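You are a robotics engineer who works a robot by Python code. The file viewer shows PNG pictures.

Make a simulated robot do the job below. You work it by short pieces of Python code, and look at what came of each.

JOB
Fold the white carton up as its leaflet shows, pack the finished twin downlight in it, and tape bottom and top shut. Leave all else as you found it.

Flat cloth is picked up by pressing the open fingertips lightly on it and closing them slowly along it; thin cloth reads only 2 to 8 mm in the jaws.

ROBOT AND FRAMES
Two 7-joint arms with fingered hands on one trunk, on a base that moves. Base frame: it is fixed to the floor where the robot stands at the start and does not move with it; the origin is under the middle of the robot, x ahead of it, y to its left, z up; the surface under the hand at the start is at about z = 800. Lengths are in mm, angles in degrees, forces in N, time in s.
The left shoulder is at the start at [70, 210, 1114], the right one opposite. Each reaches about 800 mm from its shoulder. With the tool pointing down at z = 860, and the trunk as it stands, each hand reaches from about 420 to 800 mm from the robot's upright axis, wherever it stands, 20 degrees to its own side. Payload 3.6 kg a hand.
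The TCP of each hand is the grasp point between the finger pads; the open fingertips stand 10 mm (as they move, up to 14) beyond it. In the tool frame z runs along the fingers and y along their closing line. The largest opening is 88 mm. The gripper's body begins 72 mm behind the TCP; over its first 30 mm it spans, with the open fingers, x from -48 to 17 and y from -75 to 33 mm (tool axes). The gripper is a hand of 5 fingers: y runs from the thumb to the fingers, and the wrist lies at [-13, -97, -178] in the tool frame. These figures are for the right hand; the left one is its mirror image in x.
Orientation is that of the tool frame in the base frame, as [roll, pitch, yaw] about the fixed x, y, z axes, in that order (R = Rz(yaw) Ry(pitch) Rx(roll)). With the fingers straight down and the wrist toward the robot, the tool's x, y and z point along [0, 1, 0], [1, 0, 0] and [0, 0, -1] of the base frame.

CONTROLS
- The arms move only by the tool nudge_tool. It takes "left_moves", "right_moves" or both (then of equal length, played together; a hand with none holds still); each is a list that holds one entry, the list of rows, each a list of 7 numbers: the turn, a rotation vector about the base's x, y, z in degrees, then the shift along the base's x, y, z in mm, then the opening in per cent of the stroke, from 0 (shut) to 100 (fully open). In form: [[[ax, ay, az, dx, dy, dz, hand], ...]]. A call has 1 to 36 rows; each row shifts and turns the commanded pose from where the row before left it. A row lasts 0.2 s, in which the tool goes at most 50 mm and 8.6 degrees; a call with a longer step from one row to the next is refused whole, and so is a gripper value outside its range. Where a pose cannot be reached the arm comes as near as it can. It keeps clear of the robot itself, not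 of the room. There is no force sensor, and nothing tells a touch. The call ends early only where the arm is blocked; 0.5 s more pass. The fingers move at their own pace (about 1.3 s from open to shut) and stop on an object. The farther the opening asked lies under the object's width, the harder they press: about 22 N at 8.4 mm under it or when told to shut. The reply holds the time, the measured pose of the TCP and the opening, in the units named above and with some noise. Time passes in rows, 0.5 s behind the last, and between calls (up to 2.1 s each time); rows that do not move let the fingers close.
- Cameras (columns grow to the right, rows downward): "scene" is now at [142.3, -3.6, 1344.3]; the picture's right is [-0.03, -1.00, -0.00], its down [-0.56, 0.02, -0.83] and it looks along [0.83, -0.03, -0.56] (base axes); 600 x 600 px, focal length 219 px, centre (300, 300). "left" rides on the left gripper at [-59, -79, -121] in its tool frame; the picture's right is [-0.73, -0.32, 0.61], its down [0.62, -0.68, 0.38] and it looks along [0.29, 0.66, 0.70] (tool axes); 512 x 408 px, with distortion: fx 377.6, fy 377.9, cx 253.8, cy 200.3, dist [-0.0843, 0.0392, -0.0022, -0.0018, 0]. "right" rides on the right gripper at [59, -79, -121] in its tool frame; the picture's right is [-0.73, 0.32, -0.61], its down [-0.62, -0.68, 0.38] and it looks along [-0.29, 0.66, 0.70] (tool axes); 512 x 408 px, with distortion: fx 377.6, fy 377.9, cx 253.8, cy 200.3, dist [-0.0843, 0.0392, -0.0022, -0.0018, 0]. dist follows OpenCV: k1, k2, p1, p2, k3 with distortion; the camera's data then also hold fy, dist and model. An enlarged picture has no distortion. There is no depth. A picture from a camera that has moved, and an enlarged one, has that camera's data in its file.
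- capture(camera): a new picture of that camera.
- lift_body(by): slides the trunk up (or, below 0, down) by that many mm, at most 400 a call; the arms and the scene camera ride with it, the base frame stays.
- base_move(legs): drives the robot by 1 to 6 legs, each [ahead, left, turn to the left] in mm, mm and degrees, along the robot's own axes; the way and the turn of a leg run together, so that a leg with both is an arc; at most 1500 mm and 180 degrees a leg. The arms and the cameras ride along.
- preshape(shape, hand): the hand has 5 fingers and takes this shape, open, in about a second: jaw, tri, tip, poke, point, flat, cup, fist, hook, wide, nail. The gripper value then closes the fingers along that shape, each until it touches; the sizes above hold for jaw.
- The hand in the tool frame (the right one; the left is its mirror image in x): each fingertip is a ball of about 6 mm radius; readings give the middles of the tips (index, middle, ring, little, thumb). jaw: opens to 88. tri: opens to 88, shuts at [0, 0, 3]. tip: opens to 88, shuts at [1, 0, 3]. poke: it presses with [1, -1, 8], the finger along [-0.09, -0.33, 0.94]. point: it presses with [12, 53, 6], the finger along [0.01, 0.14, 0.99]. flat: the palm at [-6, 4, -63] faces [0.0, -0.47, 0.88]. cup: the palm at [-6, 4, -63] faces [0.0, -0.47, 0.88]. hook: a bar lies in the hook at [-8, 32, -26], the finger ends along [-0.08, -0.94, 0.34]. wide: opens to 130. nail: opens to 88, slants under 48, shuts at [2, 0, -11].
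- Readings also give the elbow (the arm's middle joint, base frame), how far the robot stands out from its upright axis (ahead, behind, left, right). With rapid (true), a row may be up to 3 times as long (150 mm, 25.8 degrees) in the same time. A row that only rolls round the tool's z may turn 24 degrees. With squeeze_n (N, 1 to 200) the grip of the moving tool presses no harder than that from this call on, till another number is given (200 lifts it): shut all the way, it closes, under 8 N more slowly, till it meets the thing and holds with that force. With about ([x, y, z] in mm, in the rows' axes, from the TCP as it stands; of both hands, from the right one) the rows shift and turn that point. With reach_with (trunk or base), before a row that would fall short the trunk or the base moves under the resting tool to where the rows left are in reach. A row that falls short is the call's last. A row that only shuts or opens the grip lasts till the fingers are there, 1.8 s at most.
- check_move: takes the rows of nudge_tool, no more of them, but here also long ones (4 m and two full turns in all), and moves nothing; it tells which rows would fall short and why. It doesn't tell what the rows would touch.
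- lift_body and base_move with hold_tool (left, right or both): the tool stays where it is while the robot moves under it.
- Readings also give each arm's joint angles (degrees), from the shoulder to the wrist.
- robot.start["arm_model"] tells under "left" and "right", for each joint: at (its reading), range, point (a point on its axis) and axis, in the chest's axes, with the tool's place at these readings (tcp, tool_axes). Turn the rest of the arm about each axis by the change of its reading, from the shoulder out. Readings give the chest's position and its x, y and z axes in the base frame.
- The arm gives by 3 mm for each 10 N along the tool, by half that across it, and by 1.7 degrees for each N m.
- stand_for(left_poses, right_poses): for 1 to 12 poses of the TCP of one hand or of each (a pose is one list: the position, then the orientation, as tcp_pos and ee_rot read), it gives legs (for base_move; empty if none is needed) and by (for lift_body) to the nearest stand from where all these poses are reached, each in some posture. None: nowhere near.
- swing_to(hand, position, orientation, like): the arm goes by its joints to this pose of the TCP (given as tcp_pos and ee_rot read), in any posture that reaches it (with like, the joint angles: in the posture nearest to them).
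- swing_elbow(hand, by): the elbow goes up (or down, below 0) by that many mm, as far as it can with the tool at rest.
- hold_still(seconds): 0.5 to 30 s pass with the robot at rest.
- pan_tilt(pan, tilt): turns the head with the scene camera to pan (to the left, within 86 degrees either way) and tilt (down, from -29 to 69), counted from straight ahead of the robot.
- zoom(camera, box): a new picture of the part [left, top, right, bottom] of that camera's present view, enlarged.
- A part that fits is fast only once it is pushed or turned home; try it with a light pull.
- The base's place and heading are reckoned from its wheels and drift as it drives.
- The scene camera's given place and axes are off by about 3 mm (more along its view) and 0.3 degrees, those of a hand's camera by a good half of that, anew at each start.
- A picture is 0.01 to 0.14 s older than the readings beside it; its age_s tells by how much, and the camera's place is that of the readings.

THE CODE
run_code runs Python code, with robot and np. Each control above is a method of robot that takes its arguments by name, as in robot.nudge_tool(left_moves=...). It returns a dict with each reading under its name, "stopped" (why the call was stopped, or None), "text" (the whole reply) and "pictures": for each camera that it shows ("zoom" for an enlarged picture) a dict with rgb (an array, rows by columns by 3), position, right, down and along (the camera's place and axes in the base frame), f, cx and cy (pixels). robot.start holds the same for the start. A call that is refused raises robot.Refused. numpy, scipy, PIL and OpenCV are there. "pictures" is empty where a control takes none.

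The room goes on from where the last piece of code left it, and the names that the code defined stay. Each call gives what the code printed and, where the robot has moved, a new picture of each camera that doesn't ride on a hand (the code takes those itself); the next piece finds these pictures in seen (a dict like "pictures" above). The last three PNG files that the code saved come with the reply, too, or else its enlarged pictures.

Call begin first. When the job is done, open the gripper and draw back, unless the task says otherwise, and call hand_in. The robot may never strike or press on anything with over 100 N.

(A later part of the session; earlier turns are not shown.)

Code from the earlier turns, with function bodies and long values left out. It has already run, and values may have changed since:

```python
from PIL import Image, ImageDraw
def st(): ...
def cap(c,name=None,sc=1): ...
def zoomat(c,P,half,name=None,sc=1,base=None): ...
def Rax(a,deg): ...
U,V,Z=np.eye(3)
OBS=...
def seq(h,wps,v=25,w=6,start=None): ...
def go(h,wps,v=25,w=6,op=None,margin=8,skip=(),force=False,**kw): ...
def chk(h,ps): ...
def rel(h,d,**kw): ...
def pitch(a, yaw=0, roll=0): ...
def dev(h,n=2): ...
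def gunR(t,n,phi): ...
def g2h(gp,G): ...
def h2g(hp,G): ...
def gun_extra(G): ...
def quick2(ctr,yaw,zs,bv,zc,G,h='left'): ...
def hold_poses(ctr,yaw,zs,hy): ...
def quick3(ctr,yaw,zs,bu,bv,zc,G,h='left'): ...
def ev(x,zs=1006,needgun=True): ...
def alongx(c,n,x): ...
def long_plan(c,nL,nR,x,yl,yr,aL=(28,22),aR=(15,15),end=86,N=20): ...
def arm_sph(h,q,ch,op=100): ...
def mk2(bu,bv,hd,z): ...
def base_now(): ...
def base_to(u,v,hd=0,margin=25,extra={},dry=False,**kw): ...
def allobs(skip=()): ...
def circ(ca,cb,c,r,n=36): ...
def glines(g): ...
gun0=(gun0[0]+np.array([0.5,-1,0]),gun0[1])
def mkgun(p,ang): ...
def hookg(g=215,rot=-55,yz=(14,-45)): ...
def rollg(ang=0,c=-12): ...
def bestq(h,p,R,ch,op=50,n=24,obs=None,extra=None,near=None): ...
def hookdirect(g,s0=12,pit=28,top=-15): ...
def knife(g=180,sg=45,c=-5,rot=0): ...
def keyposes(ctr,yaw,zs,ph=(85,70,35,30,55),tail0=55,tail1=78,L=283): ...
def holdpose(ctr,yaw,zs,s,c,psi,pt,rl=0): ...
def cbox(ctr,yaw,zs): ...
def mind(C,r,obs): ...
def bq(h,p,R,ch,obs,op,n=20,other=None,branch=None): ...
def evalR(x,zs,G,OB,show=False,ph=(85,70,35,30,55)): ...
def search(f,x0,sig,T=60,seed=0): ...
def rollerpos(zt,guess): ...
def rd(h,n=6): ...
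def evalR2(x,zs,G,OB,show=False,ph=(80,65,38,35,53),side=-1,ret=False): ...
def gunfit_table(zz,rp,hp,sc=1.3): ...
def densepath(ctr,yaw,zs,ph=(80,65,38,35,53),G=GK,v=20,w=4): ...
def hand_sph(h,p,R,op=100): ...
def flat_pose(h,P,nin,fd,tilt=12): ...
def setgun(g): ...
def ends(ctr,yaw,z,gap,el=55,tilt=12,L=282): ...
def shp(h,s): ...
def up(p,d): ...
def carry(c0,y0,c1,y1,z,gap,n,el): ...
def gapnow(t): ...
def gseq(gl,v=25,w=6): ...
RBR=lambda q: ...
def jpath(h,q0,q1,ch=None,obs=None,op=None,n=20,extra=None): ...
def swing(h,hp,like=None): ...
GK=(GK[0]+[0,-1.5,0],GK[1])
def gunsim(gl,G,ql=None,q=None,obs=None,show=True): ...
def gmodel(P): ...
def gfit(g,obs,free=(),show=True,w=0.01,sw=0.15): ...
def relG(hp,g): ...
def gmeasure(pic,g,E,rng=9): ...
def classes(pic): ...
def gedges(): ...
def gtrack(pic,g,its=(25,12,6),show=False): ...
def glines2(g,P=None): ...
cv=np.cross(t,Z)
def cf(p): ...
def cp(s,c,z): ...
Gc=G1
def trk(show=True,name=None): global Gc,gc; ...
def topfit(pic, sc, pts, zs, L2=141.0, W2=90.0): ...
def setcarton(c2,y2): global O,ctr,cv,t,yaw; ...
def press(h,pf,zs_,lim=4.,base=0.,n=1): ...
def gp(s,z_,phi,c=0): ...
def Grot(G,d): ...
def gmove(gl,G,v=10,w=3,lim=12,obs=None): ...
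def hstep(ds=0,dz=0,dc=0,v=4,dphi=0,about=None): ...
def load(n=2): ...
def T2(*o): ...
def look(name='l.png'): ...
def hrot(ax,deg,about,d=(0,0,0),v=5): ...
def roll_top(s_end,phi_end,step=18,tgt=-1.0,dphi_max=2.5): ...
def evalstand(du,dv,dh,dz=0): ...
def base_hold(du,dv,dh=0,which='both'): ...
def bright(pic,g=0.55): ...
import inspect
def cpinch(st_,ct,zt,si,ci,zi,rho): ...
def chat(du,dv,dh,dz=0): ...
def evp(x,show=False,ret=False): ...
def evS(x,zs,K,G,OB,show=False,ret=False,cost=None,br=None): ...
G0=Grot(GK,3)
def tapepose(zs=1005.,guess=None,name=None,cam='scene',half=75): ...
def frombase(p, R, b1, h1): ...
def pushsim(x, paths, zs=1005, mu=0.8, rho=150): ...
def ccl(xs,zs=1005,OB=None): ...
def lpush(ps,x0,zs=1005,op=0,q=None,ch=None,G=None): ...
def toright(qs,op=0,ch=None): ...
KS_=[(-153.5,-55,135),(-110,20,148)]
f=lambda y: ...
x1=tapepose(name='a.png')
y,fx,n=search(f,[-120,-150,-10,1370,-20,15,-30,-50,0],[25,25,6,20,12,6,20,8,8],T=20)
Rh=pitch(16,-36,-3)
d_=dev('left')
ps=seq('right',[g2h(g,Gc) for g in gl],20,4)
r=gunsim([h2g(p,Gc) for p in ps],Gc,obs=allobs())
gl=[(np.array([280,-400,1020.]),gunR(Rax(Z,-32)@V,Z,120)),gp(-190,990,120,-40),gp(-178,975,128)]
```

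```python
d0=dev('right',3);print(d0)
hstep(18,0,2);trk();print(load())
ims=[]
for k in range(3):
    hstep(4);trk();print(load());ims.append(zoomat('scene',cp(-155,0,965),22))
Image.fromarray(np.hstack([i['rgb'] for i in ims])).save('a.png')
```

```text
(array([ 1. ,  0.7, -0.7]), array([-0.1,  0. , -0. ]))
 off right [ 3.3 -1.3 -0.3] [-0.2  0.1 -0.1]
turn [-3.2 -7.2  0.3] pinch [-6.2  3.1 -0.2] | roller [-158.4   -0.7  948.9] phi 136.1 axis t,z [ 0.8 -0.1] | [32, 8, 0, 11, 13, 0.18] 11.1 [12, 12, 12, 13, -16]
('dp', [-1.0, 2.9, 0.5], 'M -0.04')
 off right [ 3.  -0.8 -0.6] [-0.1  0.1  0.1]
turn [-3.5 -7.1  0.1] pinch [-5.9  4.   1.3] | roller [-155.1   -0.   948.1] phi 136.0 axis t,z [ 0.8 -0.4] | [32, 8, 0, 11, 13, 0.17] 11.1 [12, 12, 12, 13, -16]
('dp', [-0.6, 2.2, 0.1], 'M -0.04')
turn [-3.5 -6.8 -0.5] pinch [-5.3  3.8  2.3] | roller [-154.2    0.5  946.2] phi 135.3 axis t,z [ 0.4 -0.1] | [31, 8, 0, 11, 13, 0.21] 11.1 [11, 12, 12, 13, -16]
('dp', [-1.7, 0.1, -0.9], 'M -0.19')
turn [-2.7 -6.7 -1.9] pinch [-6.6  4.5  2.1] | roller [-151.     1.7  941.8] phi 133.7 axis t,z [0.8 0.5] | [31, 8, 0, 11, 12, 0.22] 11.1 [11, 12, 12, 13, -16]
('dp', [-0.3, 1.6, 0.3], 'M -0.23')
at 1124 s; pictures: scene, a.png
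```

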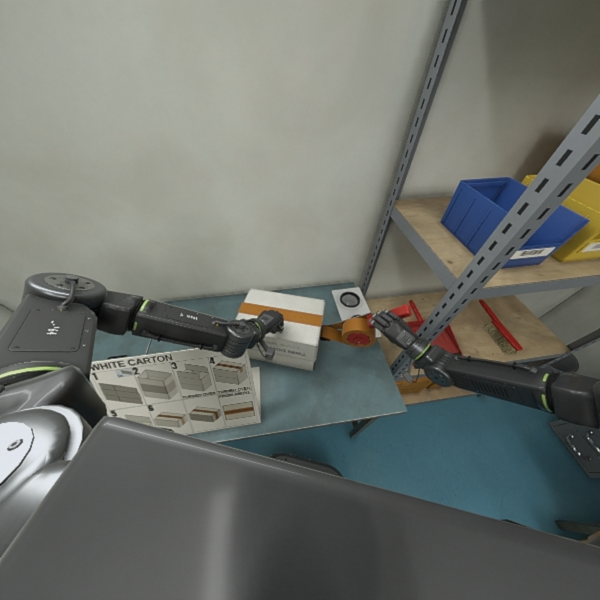

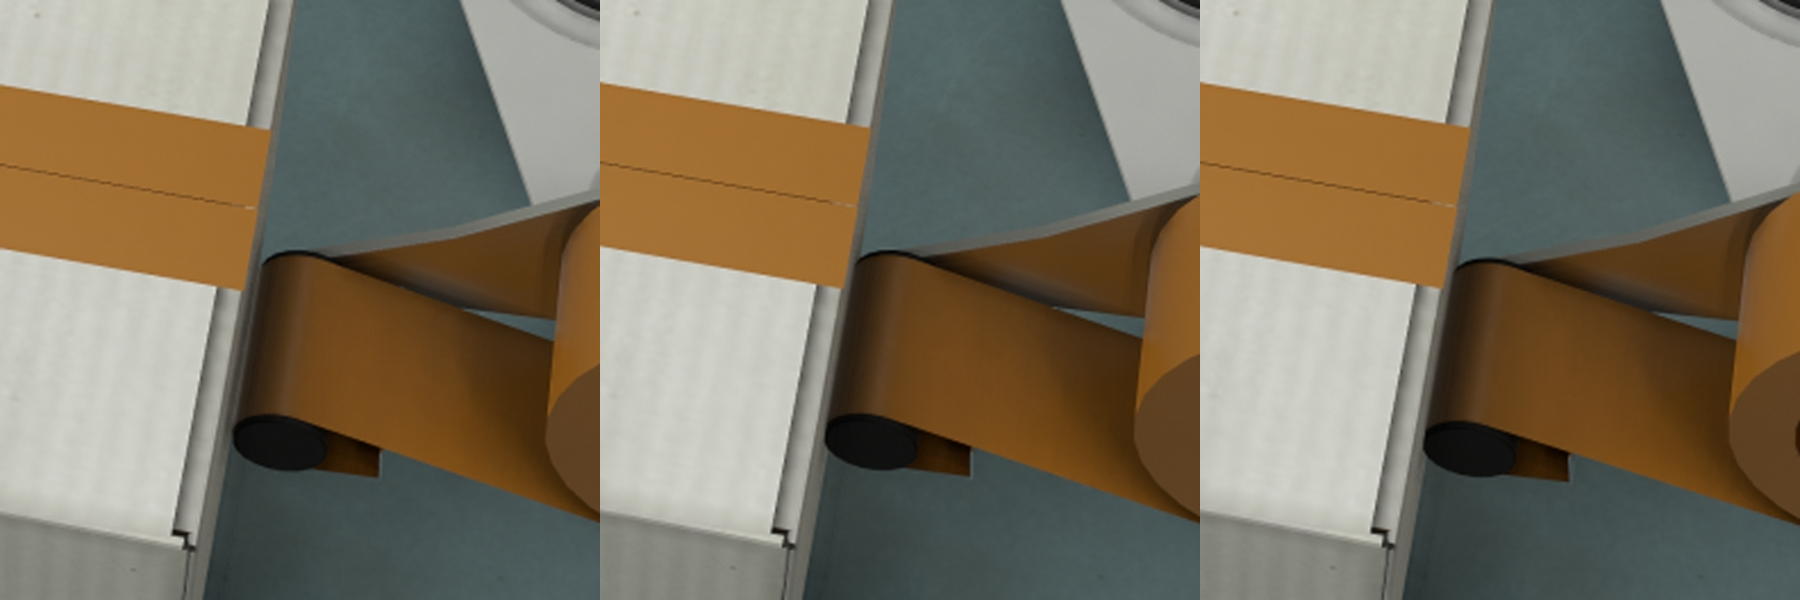

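```python
ims=[]
for ds,dz in((2,10),(3,5),(3,4)):
    hstep(ds,dz);tr=trk();print(load(3));ims.append(zoomat('scene',cp(-155,0,965),22))
    if tr[2]<-6: break
Image.fromarray(np.hstack([i['rgb'] for i in ims])).save('a.png')
```

```text
off right [ 2.1 -1.9 -1.4] [-0.5  0.3  0. ]
turn [-2.7 -6.6 -2.7] pinch [-5.8  2.7  0.8] | roller [-151.6    0.9  949.7] phi 132.7 axis t,z [0.7 0.5] | [31, 8, 0, 10, 12, 0.2] 11.1 [11, 12, 13, 14, -16]
('dp', [-2.1, 1.8, -0.6], 'M -0.26')
turn [-2.6 -6.6 -3.8] pinch [-6.4  4.1  3.7] | roller [-150.8    2.3  951.5] phi 131.6 axis t,z [0.7 0.7] | [29, 8, 0, 10, 11, 0.28] 11.4 [10, 12, 13, 14, -18]
('dp', [-1.5, -0.3, 0.2], 'M -0.35')
turn [-1.9 -6.7 -4.8] pinch [-5.6  4.8  2.4] | roller [-151.2    1.6  952.5] phi 130.4 axis t,z [1.2 0.9] | [29, 8, 0, 10, 11, 0.28] 11.4 [10, 12, 13, 14, -17]
('dp', [-1.4, 1.2, 0.2], 'M -0.46')
at 1132 s; pictures: scene, a.png
```

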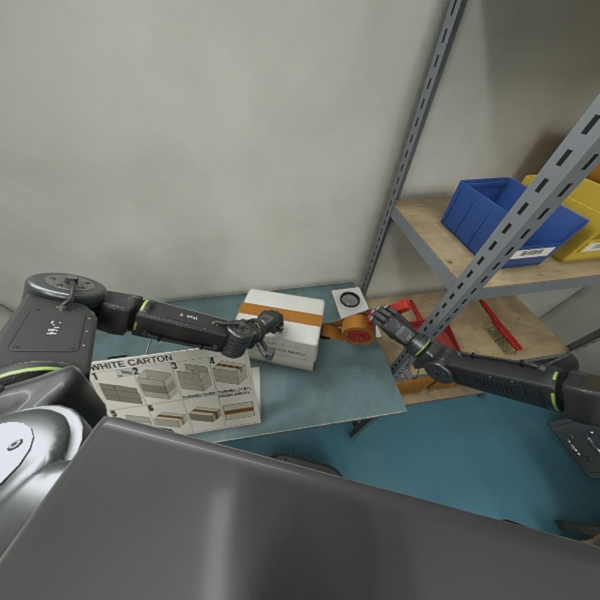

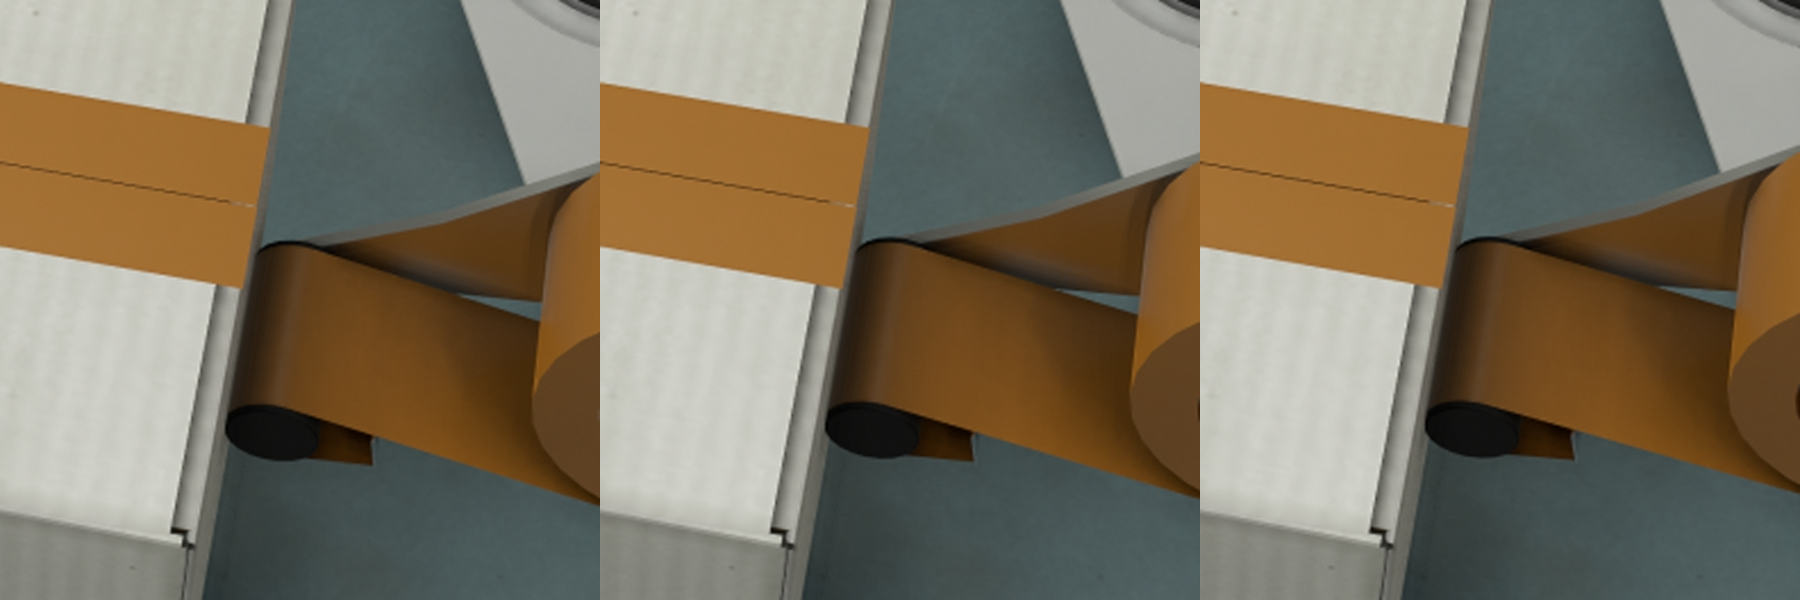

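```python
ims=[]
for k in range(3):
    print(hrot(cv,4.5,gc[0],d=(0.3,0,3),v=4));tr=trk();print(load(3));ims.append(zoomat('scene',cp(-155,0,965),22))
    if tr[2]<-7: break
Image.fromarray(np.hstack([i['rgb'] for i in ims])).save('a.png')
```

```text
((128, 'gun', 'i', 2), (24, 6))
turn [-2.5 -7.  -4.9] pinch [-6.8  4.2  3.6] | roller [-151.6    0.4  954.3] phi 134.6 axis t,z [1.  0.6] | [29, 8, 0, 10, 11, 0.24] 11.5 [10, 12, 12, 14, -19]
('dp', [-2.9, -0.9, -0.2], 'M -0.45')
((126, 'gun', 'i', 2), (17, 6))
turn [-3.1 -7.1 -5. ] pinch [-5.   7.1  2.7] | roller [-153.5    0.4  956.8] phi 139.1 axis t,z [ 0.5 -0.2] | [29, 8, 0, 11, 11, 0.27] 11.3 [10, 12, 12, 13, -19]
('dp', [-1.6, 0.4, 0.3], 'M -0.41')
((128, 'gun', 'i', 1), (11, 6))
turn [-2.7 -7.5 -5.2] pinch [-7.3  6.3  2.7] | roller [-151.1    0.1  958.7] phi 143.3 axis t,z [1.1 0.2] | [28, 8, 0, 11, 11, 0.27] 11.0 [10, 12, 12, 13, -19]
('dp', [-1.7, 0.8, 0.6], 'M -0.45')
at 1140 s; pictures: scene, a.png
```

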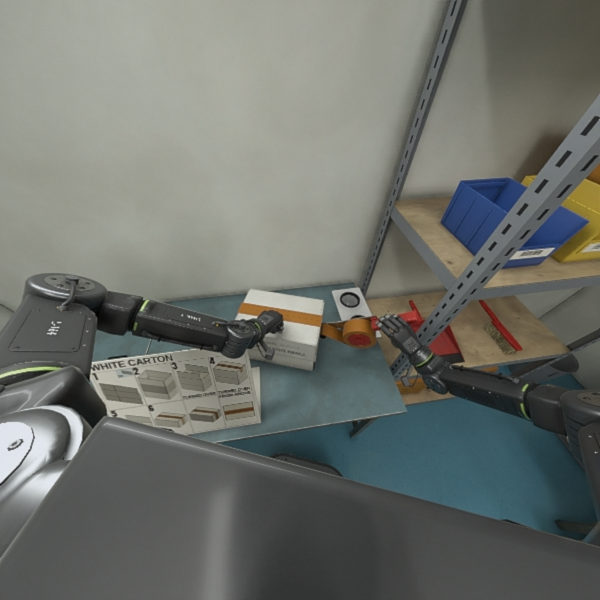

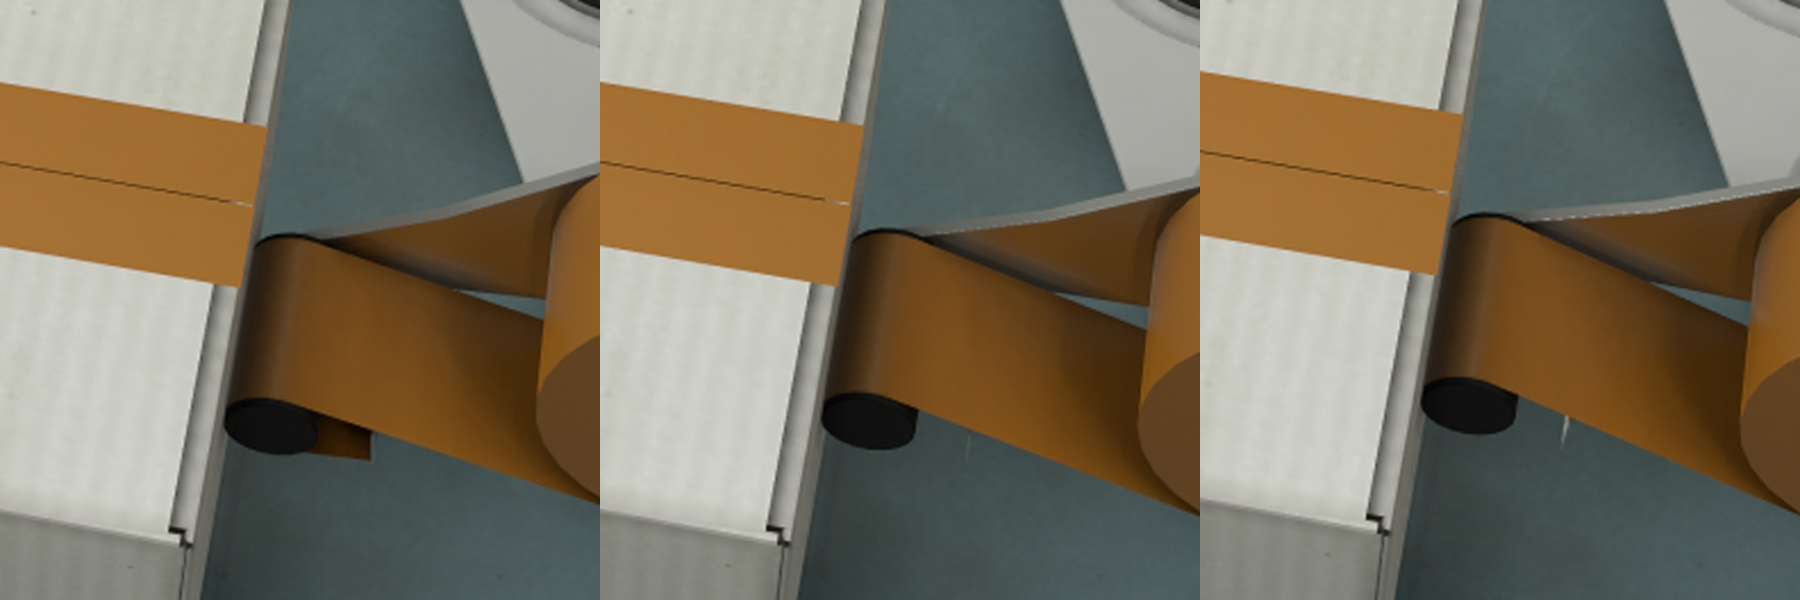

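```python
ims=[]
for k in range(3):
    hstep(0.8,13,v=2.2);tr=trk();print(load(2));ims.append(zoomat('scene',cp(-155,0,975),22))
    if tr[2]<-7.5: break
Image.fromarray(np.hstack([i['rgb'] for i in ims])).save('a.png')
cap('right','c.png',1.4)
```

```text
off right [ 0.7 -3.5 -0.9] [-0.8  0.3 -0.3]
turn [-2.5 -7.6 -5.3] pinch [-7.   5.9  2.6] | roller [-152.9    0.3  971. ] phi 143.2 axis t,z [1.1 0.2] | [28, 8, 0, 11, 11, 0.31] 10.9 [10, 12, 12, 14, -19]
('dp', [-4.1, 1.3, 0.0], 'M -0.47')
 off right [ 2.2 -1.9 -0.5] [-0.9  0.4 -0.3]
turn [-2.8 -8.  -5.7] pinch [-5.5  5.9 -0. ] | roller [-151.8   -2.6  983.7] phi 142.8 axis t,z [ 1.2 -0.3] | [28, 8, 0, 11, 11, 0.34] 11.3 [10, 12, 12, 15, -19]
('dp', [-2.1, 2.2, 0.5], 'M -0.47')
 off right [ 1.6 -1.8  0.1] [-1.   0.4 -0.3]
turn [-2.5 -7.6 -5.9] pinch [-5.7  5.9  1.4] | roller [-151.5   -0.4  996.5] phi 142.5 axis t,z [0.9 0.3] | [28, 8, 0, 11, 11, 0.28] 11.3 [10, 12, 12, 15, -19]
('dp', [-2.2, 1.4, 1.0], 'M -0.55')
at 1148 s; pictures: scene, a.png, c.png
```

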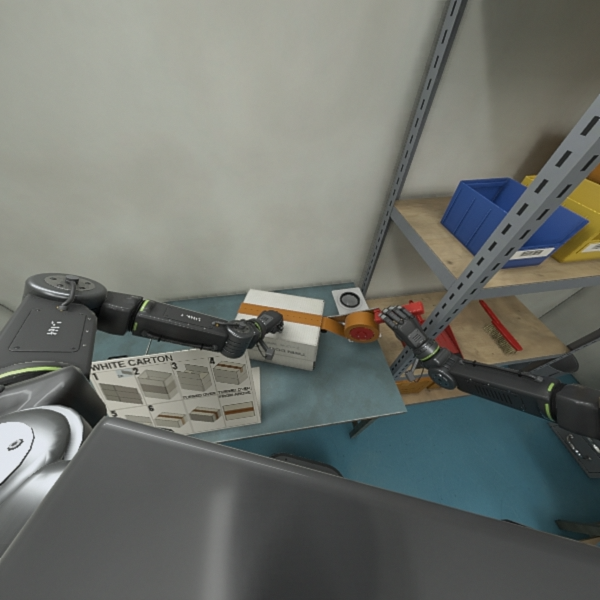

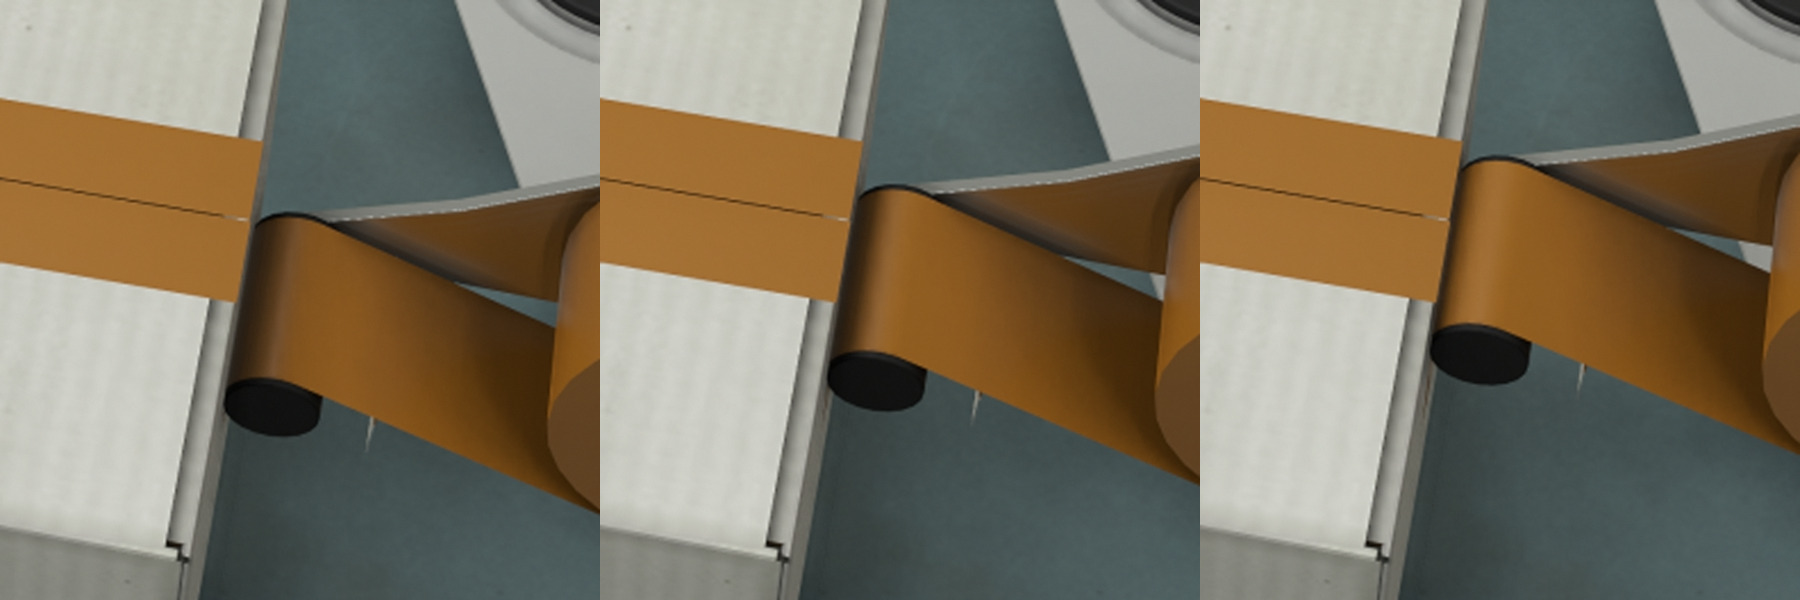

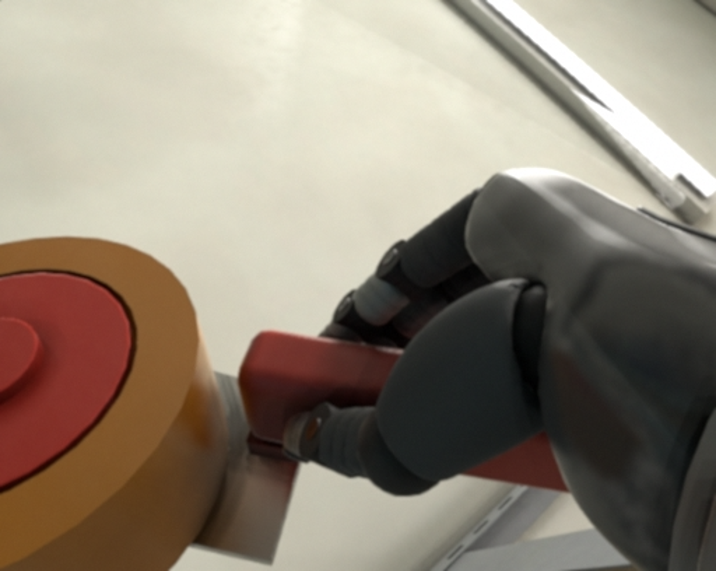

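```python
hstep(0,5,v=2.5);trk()
hstep(-9,-4,v=3);trk()
hstep(-6,0,v=3);trk()
gl=[gp(-160,1012,125),gp(-156,1022,100),gp(-148,1026,84)]
gmove(gl,Gc,v=8,w=2.5,obs=OBS);trk();st()
zoomat('scene',cp(-145,0,1000),35,'a.png',1.5)
```

```text
off right [ 0.7 -1.6 -1.3] [-1.   0.4 -0.3]
turn [-2.  -7.7 -5.6] pinch [-6.2  5.   3. ] | roller [-150.6   -0.2 1001.5] phi 142.8 axis t,z [1.3 0.6] | [28, 8, 0, 11, 10, 0.32] 10.9 [10, 12, 12, 15, -19]
 off right [ 2.3 -0.6  1. ] [-0.1 -0.  -0.1]
turn [-12.3  -4.8   1.4] pinch [-8.9  2.5 -0.8] | roller [-144.1   10.8 1024.9] phi 151.2 axis t,z [-5.6 -6.5] | [32, 8, 0, 10, 12, 0.22] 10.5 [13, 12, 11, 11, -15]
turn [-9.6 -5.2 -0.1] pinch [-8.9  2.2  2.4] | roller [-152.    10.5 1020.1] phi 149.7 axis t,z [-4.2 -4.4] | [31, 8, 0, 10, 12, 0.26] 10.9 [12, 12, 11, 11, -16]
 off right [3.6 1.5 0.7] [ 0.3 -0.1  0.2]
 q [87, 36, -93, 113, 56, -40, -27] to left (115, 'gun', 'pip1', 30) {'shelf': (27, 'held', 0)}
turn [-6.8 -4.7  4. ] pinch [-6.7  4.3 -1.6] | roller [-134.2   -2.4 1030.4] phi 88.3 axis t,z [3.1 0. ] | [32, 8, 0, 11, 14, 0.26] 10.9 [13, 12, 11, 11, -16]
left T [ 437.2 -147.  1011.5] y [0.78, -0.56, 0.28] z [0.19, -0.21, -0.96] open 0.3 jaw q [73, 54, -119, 118, -9, -47, 104] elb [ 328.5  199.5 1318.9]
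right T [ 446.3 -303.3 1217.5] y [0.17, 0.98, -0.1] z [0.71, -0.2, -0.68] open 10.9 jaw q [87, 36, -93, 113, 56, -40, -27] elb [ 126.8 -589.5 1375.9]
base T [ -63.7 -137.3] -19.5 chest z 1390.8 t 1157.6
at 1158 s; pictures: scene, a.png
```

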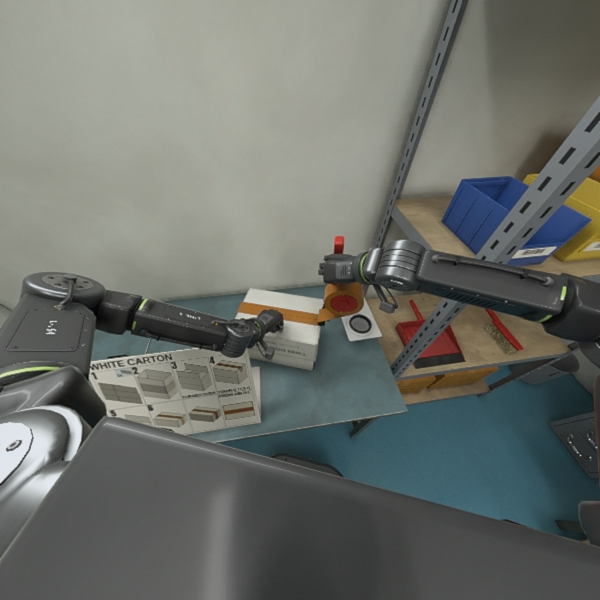

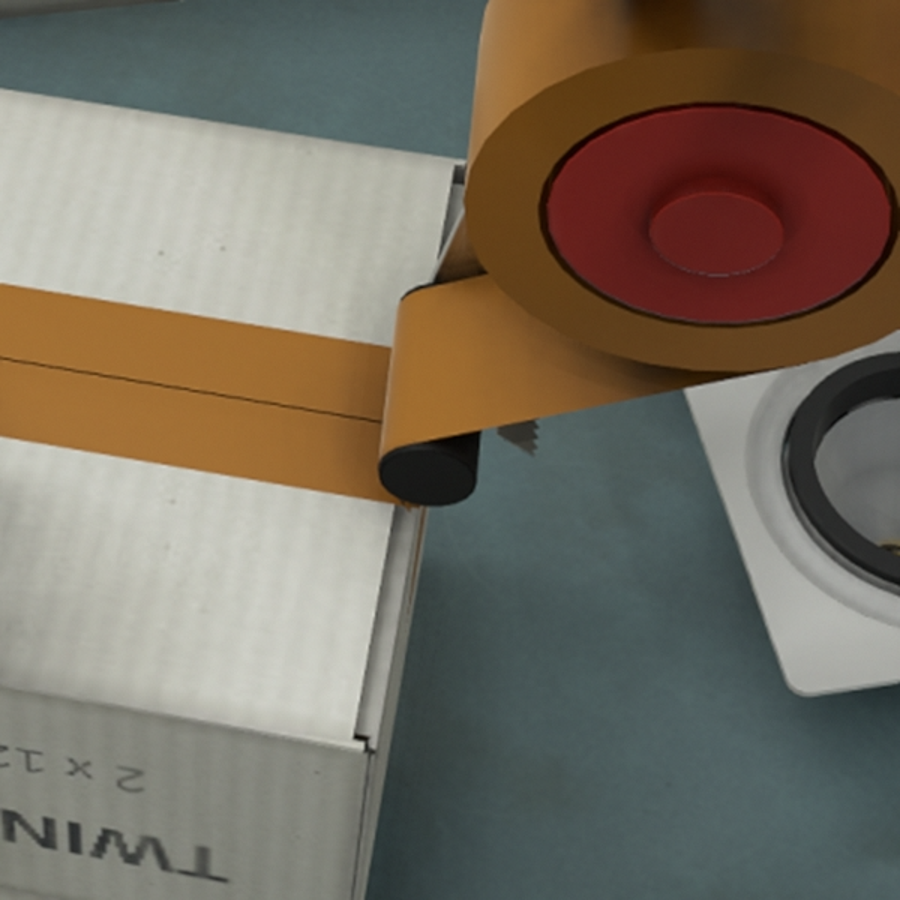

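```python
gmove([gp(-139,1021,74)],Gc,v=6,w=2.5,obs=OBS);trk();d0=dev('right',2)
for k in range(4):
    hstep(0.5,-2.5);trk();l=load();print(l)
    if l[1][2]>1.8: break
zoomat('scene',cp(-125,0,1000),35,'a.png',1.2)
```

```text
off right [2.2 1.2 0.6] [ 0.  -0.1  0.1]
 q [92, 20, -96, 104, 56, -56, -24] to left (106, 'gun', 'pip1', 0) {}
turn [-4.2 -5.8  4. ] pinch [-8.   2.5 -0.5] | roller [-136.2   -2.5 1019.8] phi 73.9 axis t,z [ 2.2 -1.9] | [32, 8, 0, 11, 13, 0.23] 10.4 [13, 12, 11, 10, -16]
 off right [ 3.5 -0.5 -0.1] [0.  0.1 0.1]
turn [-5.3 -5.   4.8] pinch [-5.9  3.1 -0.9] | roller [-134.1    1.3 1018.5] phi 74.7 axis t,z [ 1.5 -1. ] | [32, 8, 0, 11, 14, 0.25] 10.5 [13, 12, 11, 10, -16]
('dp', [-0.9, -0.0, -0.9], 'M -0.07')
turn [-5.6 -5.3  4.2] pinch [-5.3  5.3  1.5] | roller [-137.1    1.5 1017.2] phi 74.0 axis t,z [ 1.1 -0.9] | [32, 8, 0, 11, 14, 0.3] 10.5 [13, 12, 11, 11, -16]
('dp', [-0.3, -0.8, -1.2], 'M -0.11')
 off right [ 2.5 -0.8  0.7] [-0.1  0.1  0. ]
turn [-5.9 -5.2  3.6] pinch [-6.7  2.5 -0.7] | roller [-137.4    0.7 1013.8] phi 73.4 axis t,z [ 0.7 -0.9] | [32, 8, 0, 11, 14, 0.23] 10.5 [13, 12, 11, 11, -16]
('dp', [-1.4, 0.5, 0.4], 'M -0.09')
turn [-5.9 -5.   3.1] pinch [-6.1  4.   0.7] | roller [-138.3    2.3 1012.5] phi 72.8 axis t,z [ 0.9 -0.5] | [32, 8, 0, 11, 14, 0.29] 10.5 [13, 12, 13, 12, -16]
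('dp', [-1.7, 0.2, -1.2], 'M -0.17')
at 1168 s; pictures: scene, a.png
```

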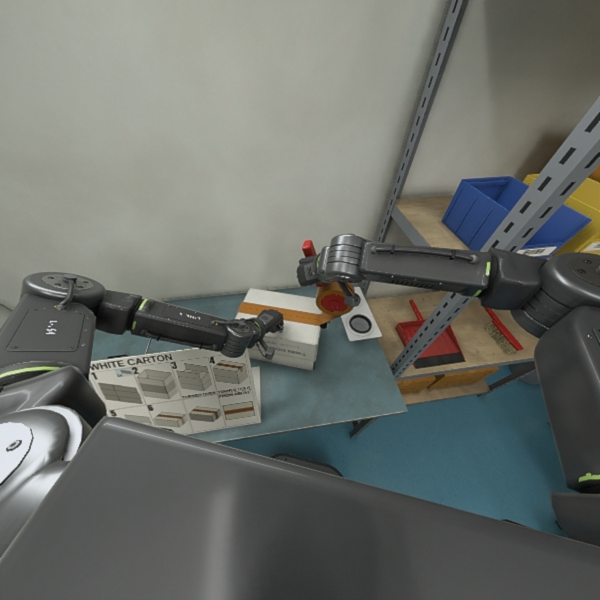

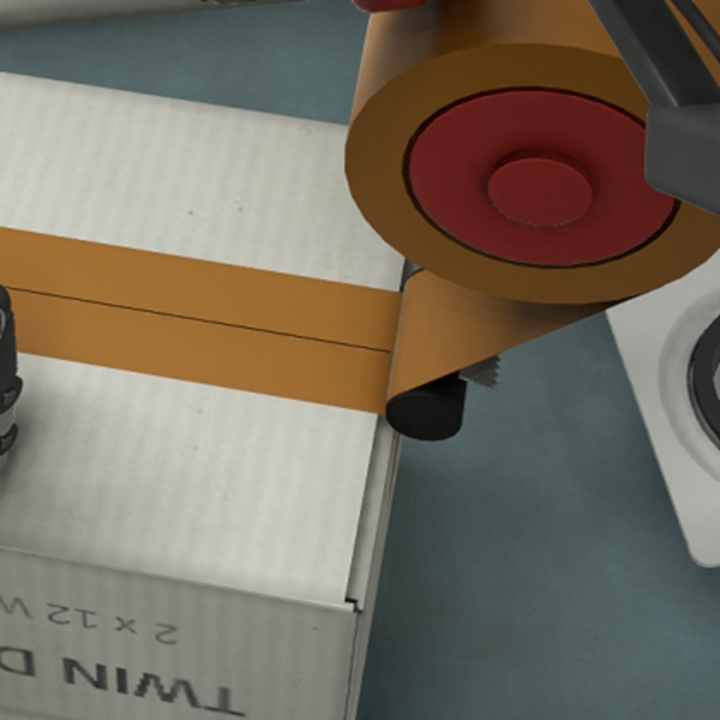

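```python
ims=[]
for ds,dz in((15,0.5),(15,0),(20,0)):
    hstep(ds,dz,v=3);tr=trk();print(load());ims.append(zoomat('scene',cp(-115,0,1005),25))
    if tr[2]<-6: break
Image.fromarray(np.hstack([i['rgb'] for i in ims])).save('a.png')
```

```text
turn [-5.2 -5.2 -0.5] pinch [-6.   5.5  0.9] | roller [-136.9    1.5 1014.6] phi 69.1 axis t,z [ 1.2 -1. ] | [31, 8, 0, 11, 13, 0.33] 10.5 [12, 13, 13, 11, -16]
('dp', [-0.5, -0.4, -0.2], 'M -0.22')
turn [-3.4 -5.3 -3. ] pinch [-5.1  5.2  1.8] | roller [-131.3    3.2 1018.7] phi 65.9 axis t,z [ 2.8 -1.3] | [30, 8, 0, 11, 12, 0.29] 11.1 [11, 13, 13, 14, -17]
('dp', [-0.6, -0.3, 0.8], 'M -0.43')
turn [-4.4 -5.3 -3.4] pinch [-3.4  5.7 -0. ] | roller [-111.7    0.9 1021. ] phi 65.6 axis t,z [ 2.  -0.8] | [29, 8, 0, 11, 12, 0.3] 11.0 [11, 12, 13, 14, -18]
('dp', [0.1, -1.7, 1.3], 'M -0.55')
at 1176 s; pictures: scene, a.png
```

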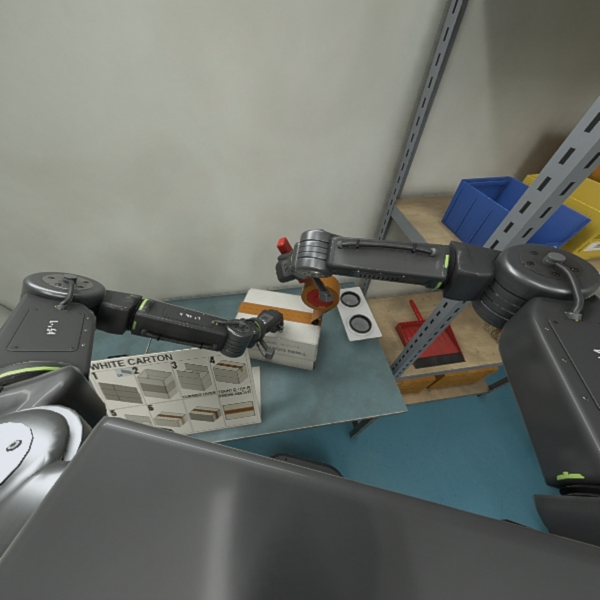

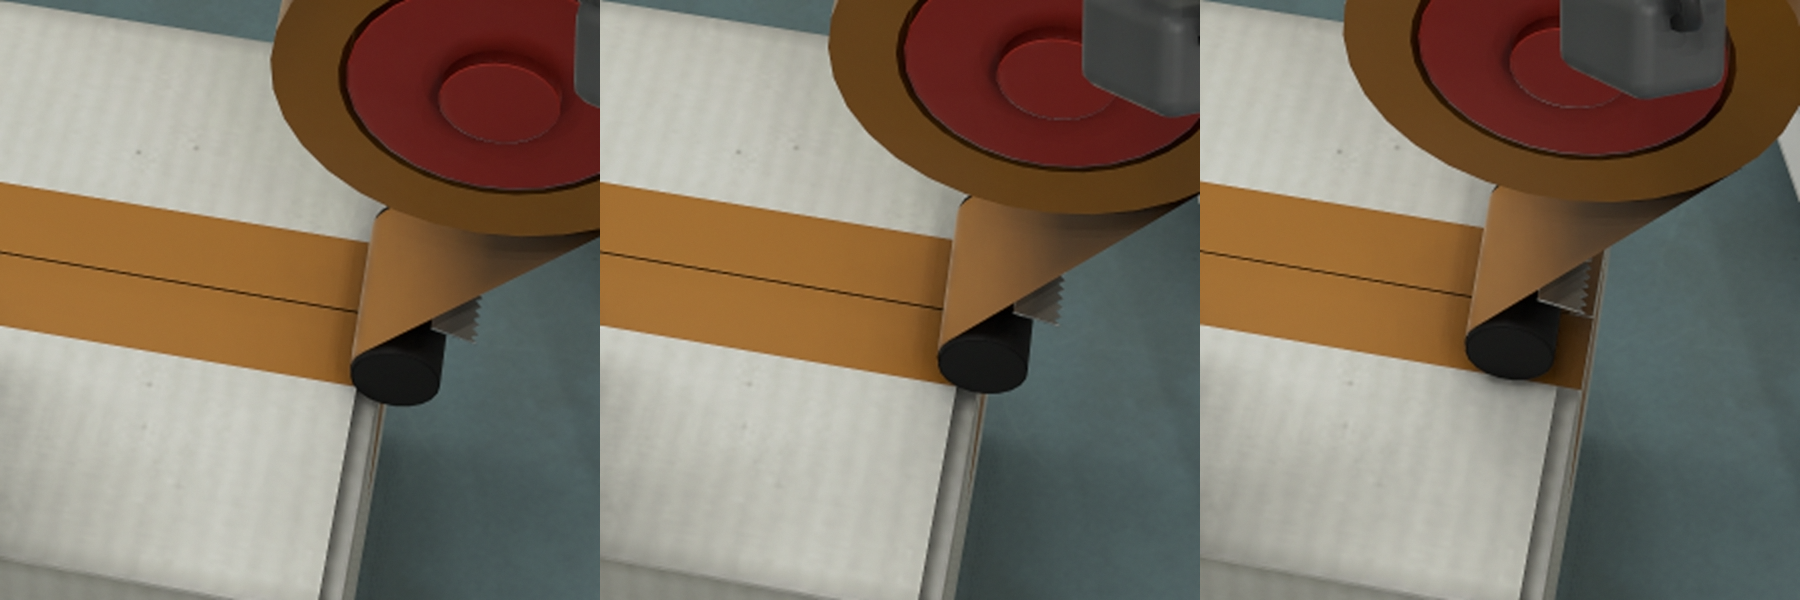

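```python
hstep(-16,3,v=3);hstep(-4,10,v=3);trk()
gmove([gp(-100,1030,95),gp(-88,1028,120)],Gc,v=8,w=2.5,obs=OBS);trk()
z1=zoomat('scene',cp(-115,0,1005),25)
gmove([gp(-82,1024,136)],Gc,v=6,w=2,obs=OBS);trk()
z2=zoomat('scene',cp(-115,0,1005),25)
Image.fromarray(np.hstack([z1['rgb'],z2['rgb']])).save('a.png')
```

```text
off right [1.4 3.  4.1] [-0.3 -0.1  0.3]
turn [-12.1  -3.6  10.6] pinch [-7.6  0.9 -3.3] | roller [ -82.     5.7 1021.4] phi 80.9 axis t,z [-4.5  1.7] | [33, 8, 0, 11, 15, 0.31] 11.6 [13, 12, 9, 11, -15]
 off right [2.7 0.1 0.1] [ 0.4 -0.2  0.1]
 q [78, 50, -99, 110, 67, -1, -42] to left (62, 'gun', 'pip1', 0) {}
turn [-4.2 -5.4  7.9] pinch [-7.7  2.2  0.1] | roller [ -95.2   -4.7 1022.3] phi 117.1 axis t,z [7.8 1.7] | [34, 8, 0, 11, 14, 0.21] 10.7 [13, 13, 10, 10, -16]
 off right [ 1.7  2.  -0.9] [-0.1  0.3  0.1]
 q [61, 53, -94, 104, 68, 20, -41] to left (58, 'gun', 'pip1', 9) {}
turn [-0.4 -6.5  7.9] pinch [-8.9  4.1  2.6] | roller [ -81.1   -3.3 1020.2] phi 135.6 axis t,z [3.6 1.5] | [34, 8, 0, 11, 13, 0.29] 10.6 [11, 11, 9, 10, -18]
at 1186 s; pictures: scene, a.png
```

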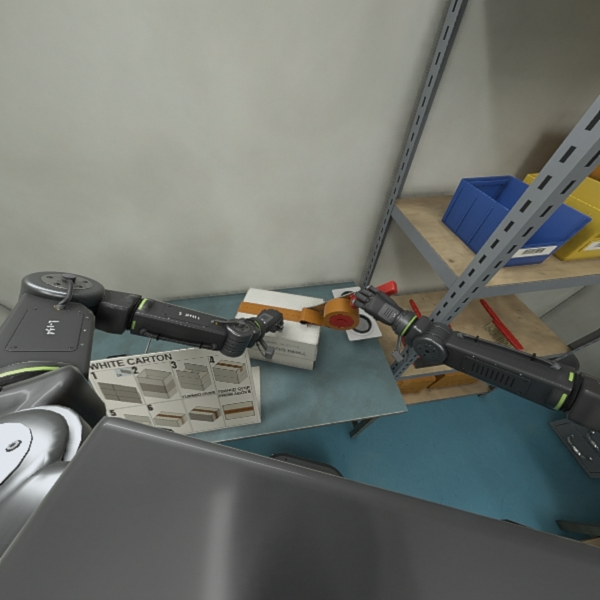

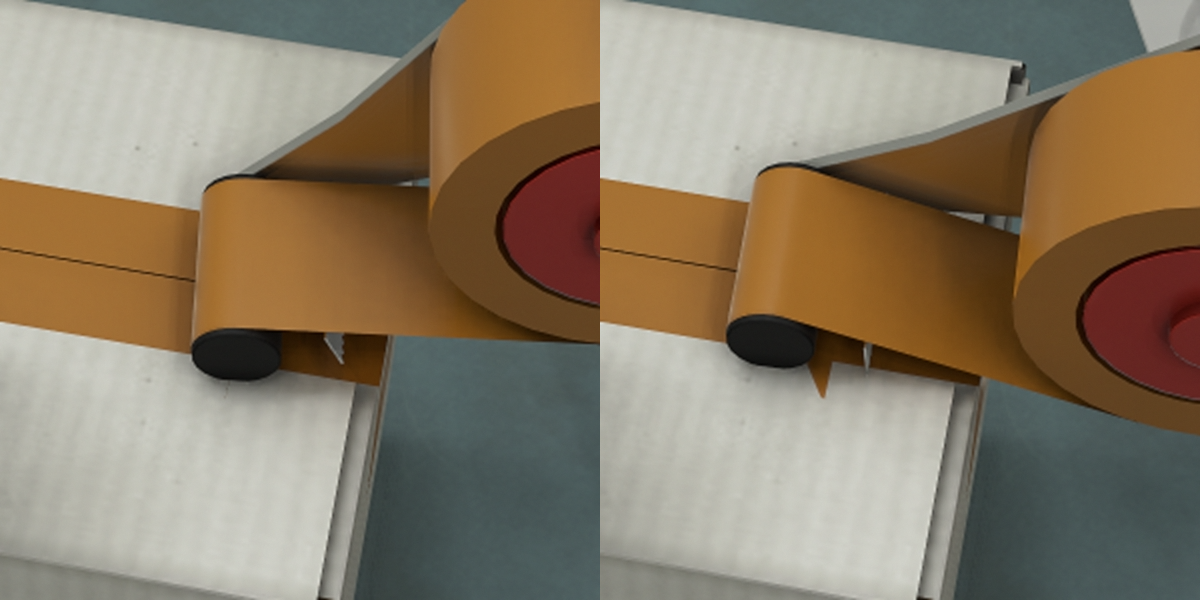

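```python
print(hrot(cv,7,gc[0],d=(4,0,1),v=4));trk();z1=zoomat('scene',cp(-100,0,1005),22)
print(hrot(cv,4,gc[0],d=(3,0,0),v=4));trk();z2=zoomat('scene',cp(-100,0,1005),22)
Image.fromarray(np.hstack([z1['rgb'],z2['rgb']])).save('a.png')
```

```text
off right [ 3.3  1.6 -0.9] [-0.3 -0.   0.1]
((55, 'gun', 'pip1', 5), (41, 4))
turn [-5.8 -4.6  7.7] pinch [-4.2  3.1  1.1] | roller [ -79.5    7.1 1025. ] phi 142.7 axis t,z [-1.6 -0.5] | [34, 8, 0, 11, 15, 0.15] 9.9 [12, 12, 10, 10, -17]
 off right [ 0.8 -2.9  1. ] [-0.3 -0.1 -0.3]
((57, 'gun', 'pip1', 2), (42, 6))
turn [-5.7 -5.2  8.3] pinch [-5.9  1.5  2.2] | roller [ -78.6    6.9 1028.8] phi 147.3 axis t,z [-1.4 -0.8] | [34, 8, 0, 11, 15, 0.2] 9.9 [12, 12, 10, 10, -17]
at 1189 s; pictures: scene, a.png
```

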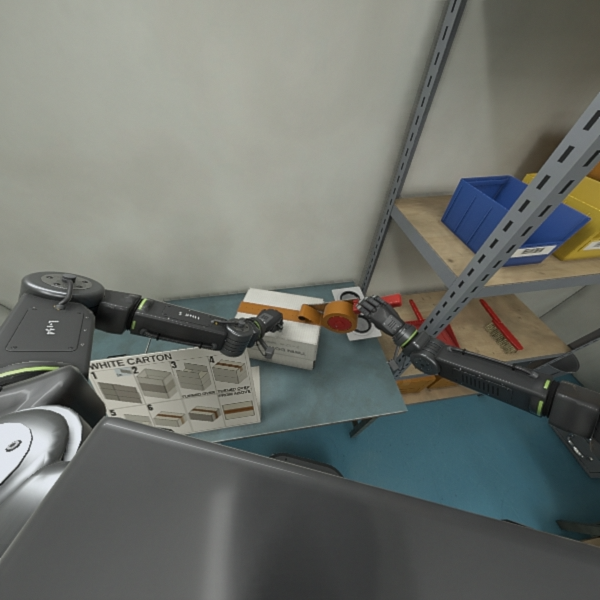

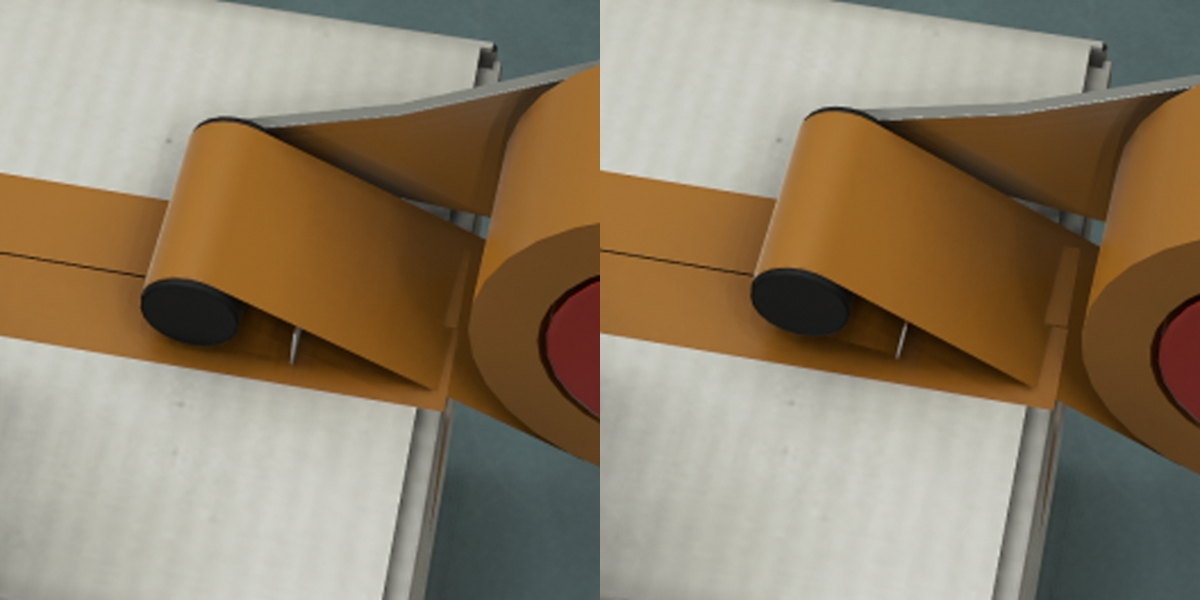

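```python
print(hrot(cv,-8,gc[0],d=(0,0,25),v=6));trk();z1=zoomat('scene',cp(-100,0,1015),22)
print(hrot(cv,-12,gc[0],d=(-10,0,25),v=8));trk();z2=zoomat('scene',cp(-110,0,1030),25)
Image.fromarray(np.hstack([z1['rgb'],z2['rgb']])).save('a.png')
```

```text
off right [ 2.8  0.2 -0.8] [-0.1 -0.2  0.1]
((51, 'gun', 'pip1', 3), (39, 4))
turn [-6.3 -6.3  2.9] pinch [-8.   3.6  0.1] | roller [ -84.     2.1 1034.7] phi 134.1 axis t,z [-1.1 -1.8] | [32, 8, 0, 11, 14, 0.2] 9.9 [13, 12, 11, 10, -17]
 off right [ 2.5  1.4 -1.6] [ 0.1 -0.2  0.2]
((58, 'gun', 'pip1', 0), (29, 4))
turn [-8.9 -4.9  5.1] pinch [-6.5  4.1  0.4] | roller [ -88.4    7.5 1065.8] phi 124.7 axis t,z [-4.2 -1.9] | [34, 8, 0, 11, 15, 0.3] 9.6 [13, 11, 10, 10, -16]
at 1194 s; pictures: scene, a.png
```

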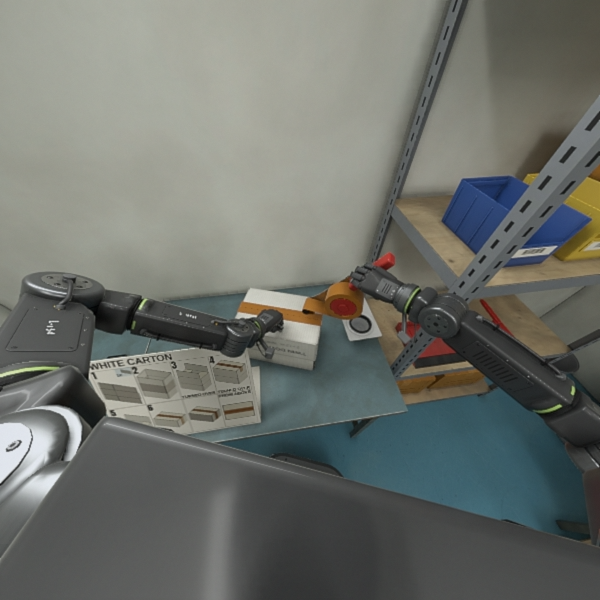

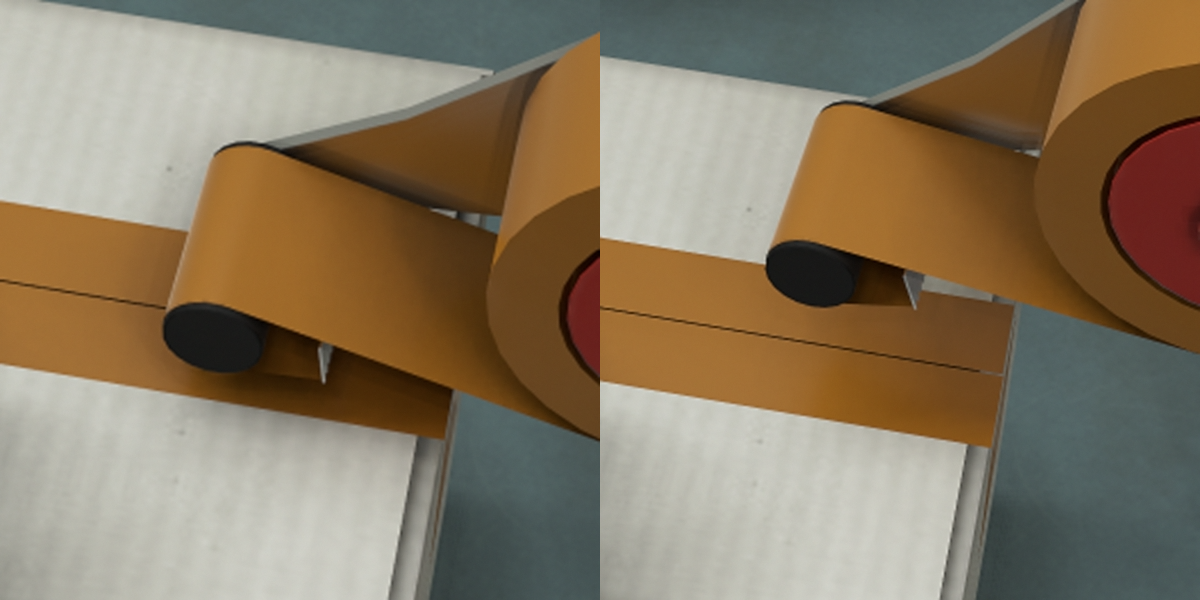

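```python
import dis
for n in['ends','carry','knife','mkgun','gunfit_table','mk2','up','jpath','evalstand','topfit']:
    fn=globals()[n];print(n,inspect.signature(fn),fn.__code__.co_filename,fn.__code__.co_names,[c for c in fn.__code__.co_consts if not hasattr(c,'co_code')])
print(GK[0],GK[1].round(3));print(gun0[0],gun0[1].round(3))
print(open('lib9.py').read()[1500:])
```

```text
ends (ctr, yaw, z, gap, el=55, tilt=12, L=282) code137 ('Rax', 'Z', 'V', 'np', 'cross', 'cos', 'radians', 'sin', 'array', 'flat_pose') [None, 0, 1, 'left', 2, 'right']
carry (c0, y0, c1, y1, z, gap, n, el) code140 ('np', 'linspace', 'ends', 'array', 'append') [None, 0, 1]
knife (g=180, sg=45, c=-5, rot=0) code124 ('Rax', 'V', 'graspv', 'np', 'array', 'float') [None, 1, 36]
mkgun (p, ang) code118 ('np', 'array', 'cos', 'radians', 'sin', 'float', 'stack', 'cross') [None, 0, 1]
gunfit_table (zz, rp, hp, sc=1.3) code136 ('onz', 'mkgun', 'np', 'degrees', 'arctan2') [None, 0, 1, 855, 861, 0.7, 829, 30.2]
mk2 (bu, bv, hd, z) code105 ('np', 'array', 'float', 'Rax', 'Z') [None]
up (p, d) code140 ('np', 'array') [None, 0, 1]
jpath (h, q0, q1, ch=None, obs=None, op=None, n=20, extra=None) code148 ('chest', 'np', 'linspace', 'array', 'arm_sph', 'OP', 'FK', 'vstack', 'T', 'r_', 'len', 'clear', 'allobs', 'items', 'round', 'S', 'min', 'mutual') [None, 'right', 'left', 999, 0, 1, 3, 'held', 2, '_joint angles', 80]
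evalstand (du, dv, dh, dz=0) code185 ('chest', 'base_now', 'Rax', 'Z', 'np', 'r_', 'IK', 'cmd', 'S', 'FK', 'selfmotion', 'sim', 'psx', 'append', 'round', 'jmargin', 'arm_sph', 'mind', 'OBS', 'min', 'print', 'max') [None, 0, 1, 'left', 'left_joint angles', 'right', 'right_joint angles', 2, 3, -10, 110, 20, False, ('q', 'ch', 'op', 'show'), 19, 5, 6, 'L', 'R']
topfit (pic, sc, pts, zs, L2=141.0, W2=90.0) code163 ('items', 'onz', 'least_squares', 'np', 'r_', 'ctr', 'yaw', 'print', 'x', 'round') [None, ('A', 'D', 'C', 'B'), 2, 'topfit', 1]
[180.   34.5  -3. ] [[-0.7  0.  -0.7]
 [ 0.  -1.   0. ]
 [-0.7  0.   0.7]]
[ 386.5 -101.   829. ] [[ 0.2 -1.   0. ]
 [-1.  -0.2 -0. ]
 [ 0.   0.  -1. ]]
at 1194 s; pictures: none, as the robot has not moved
```

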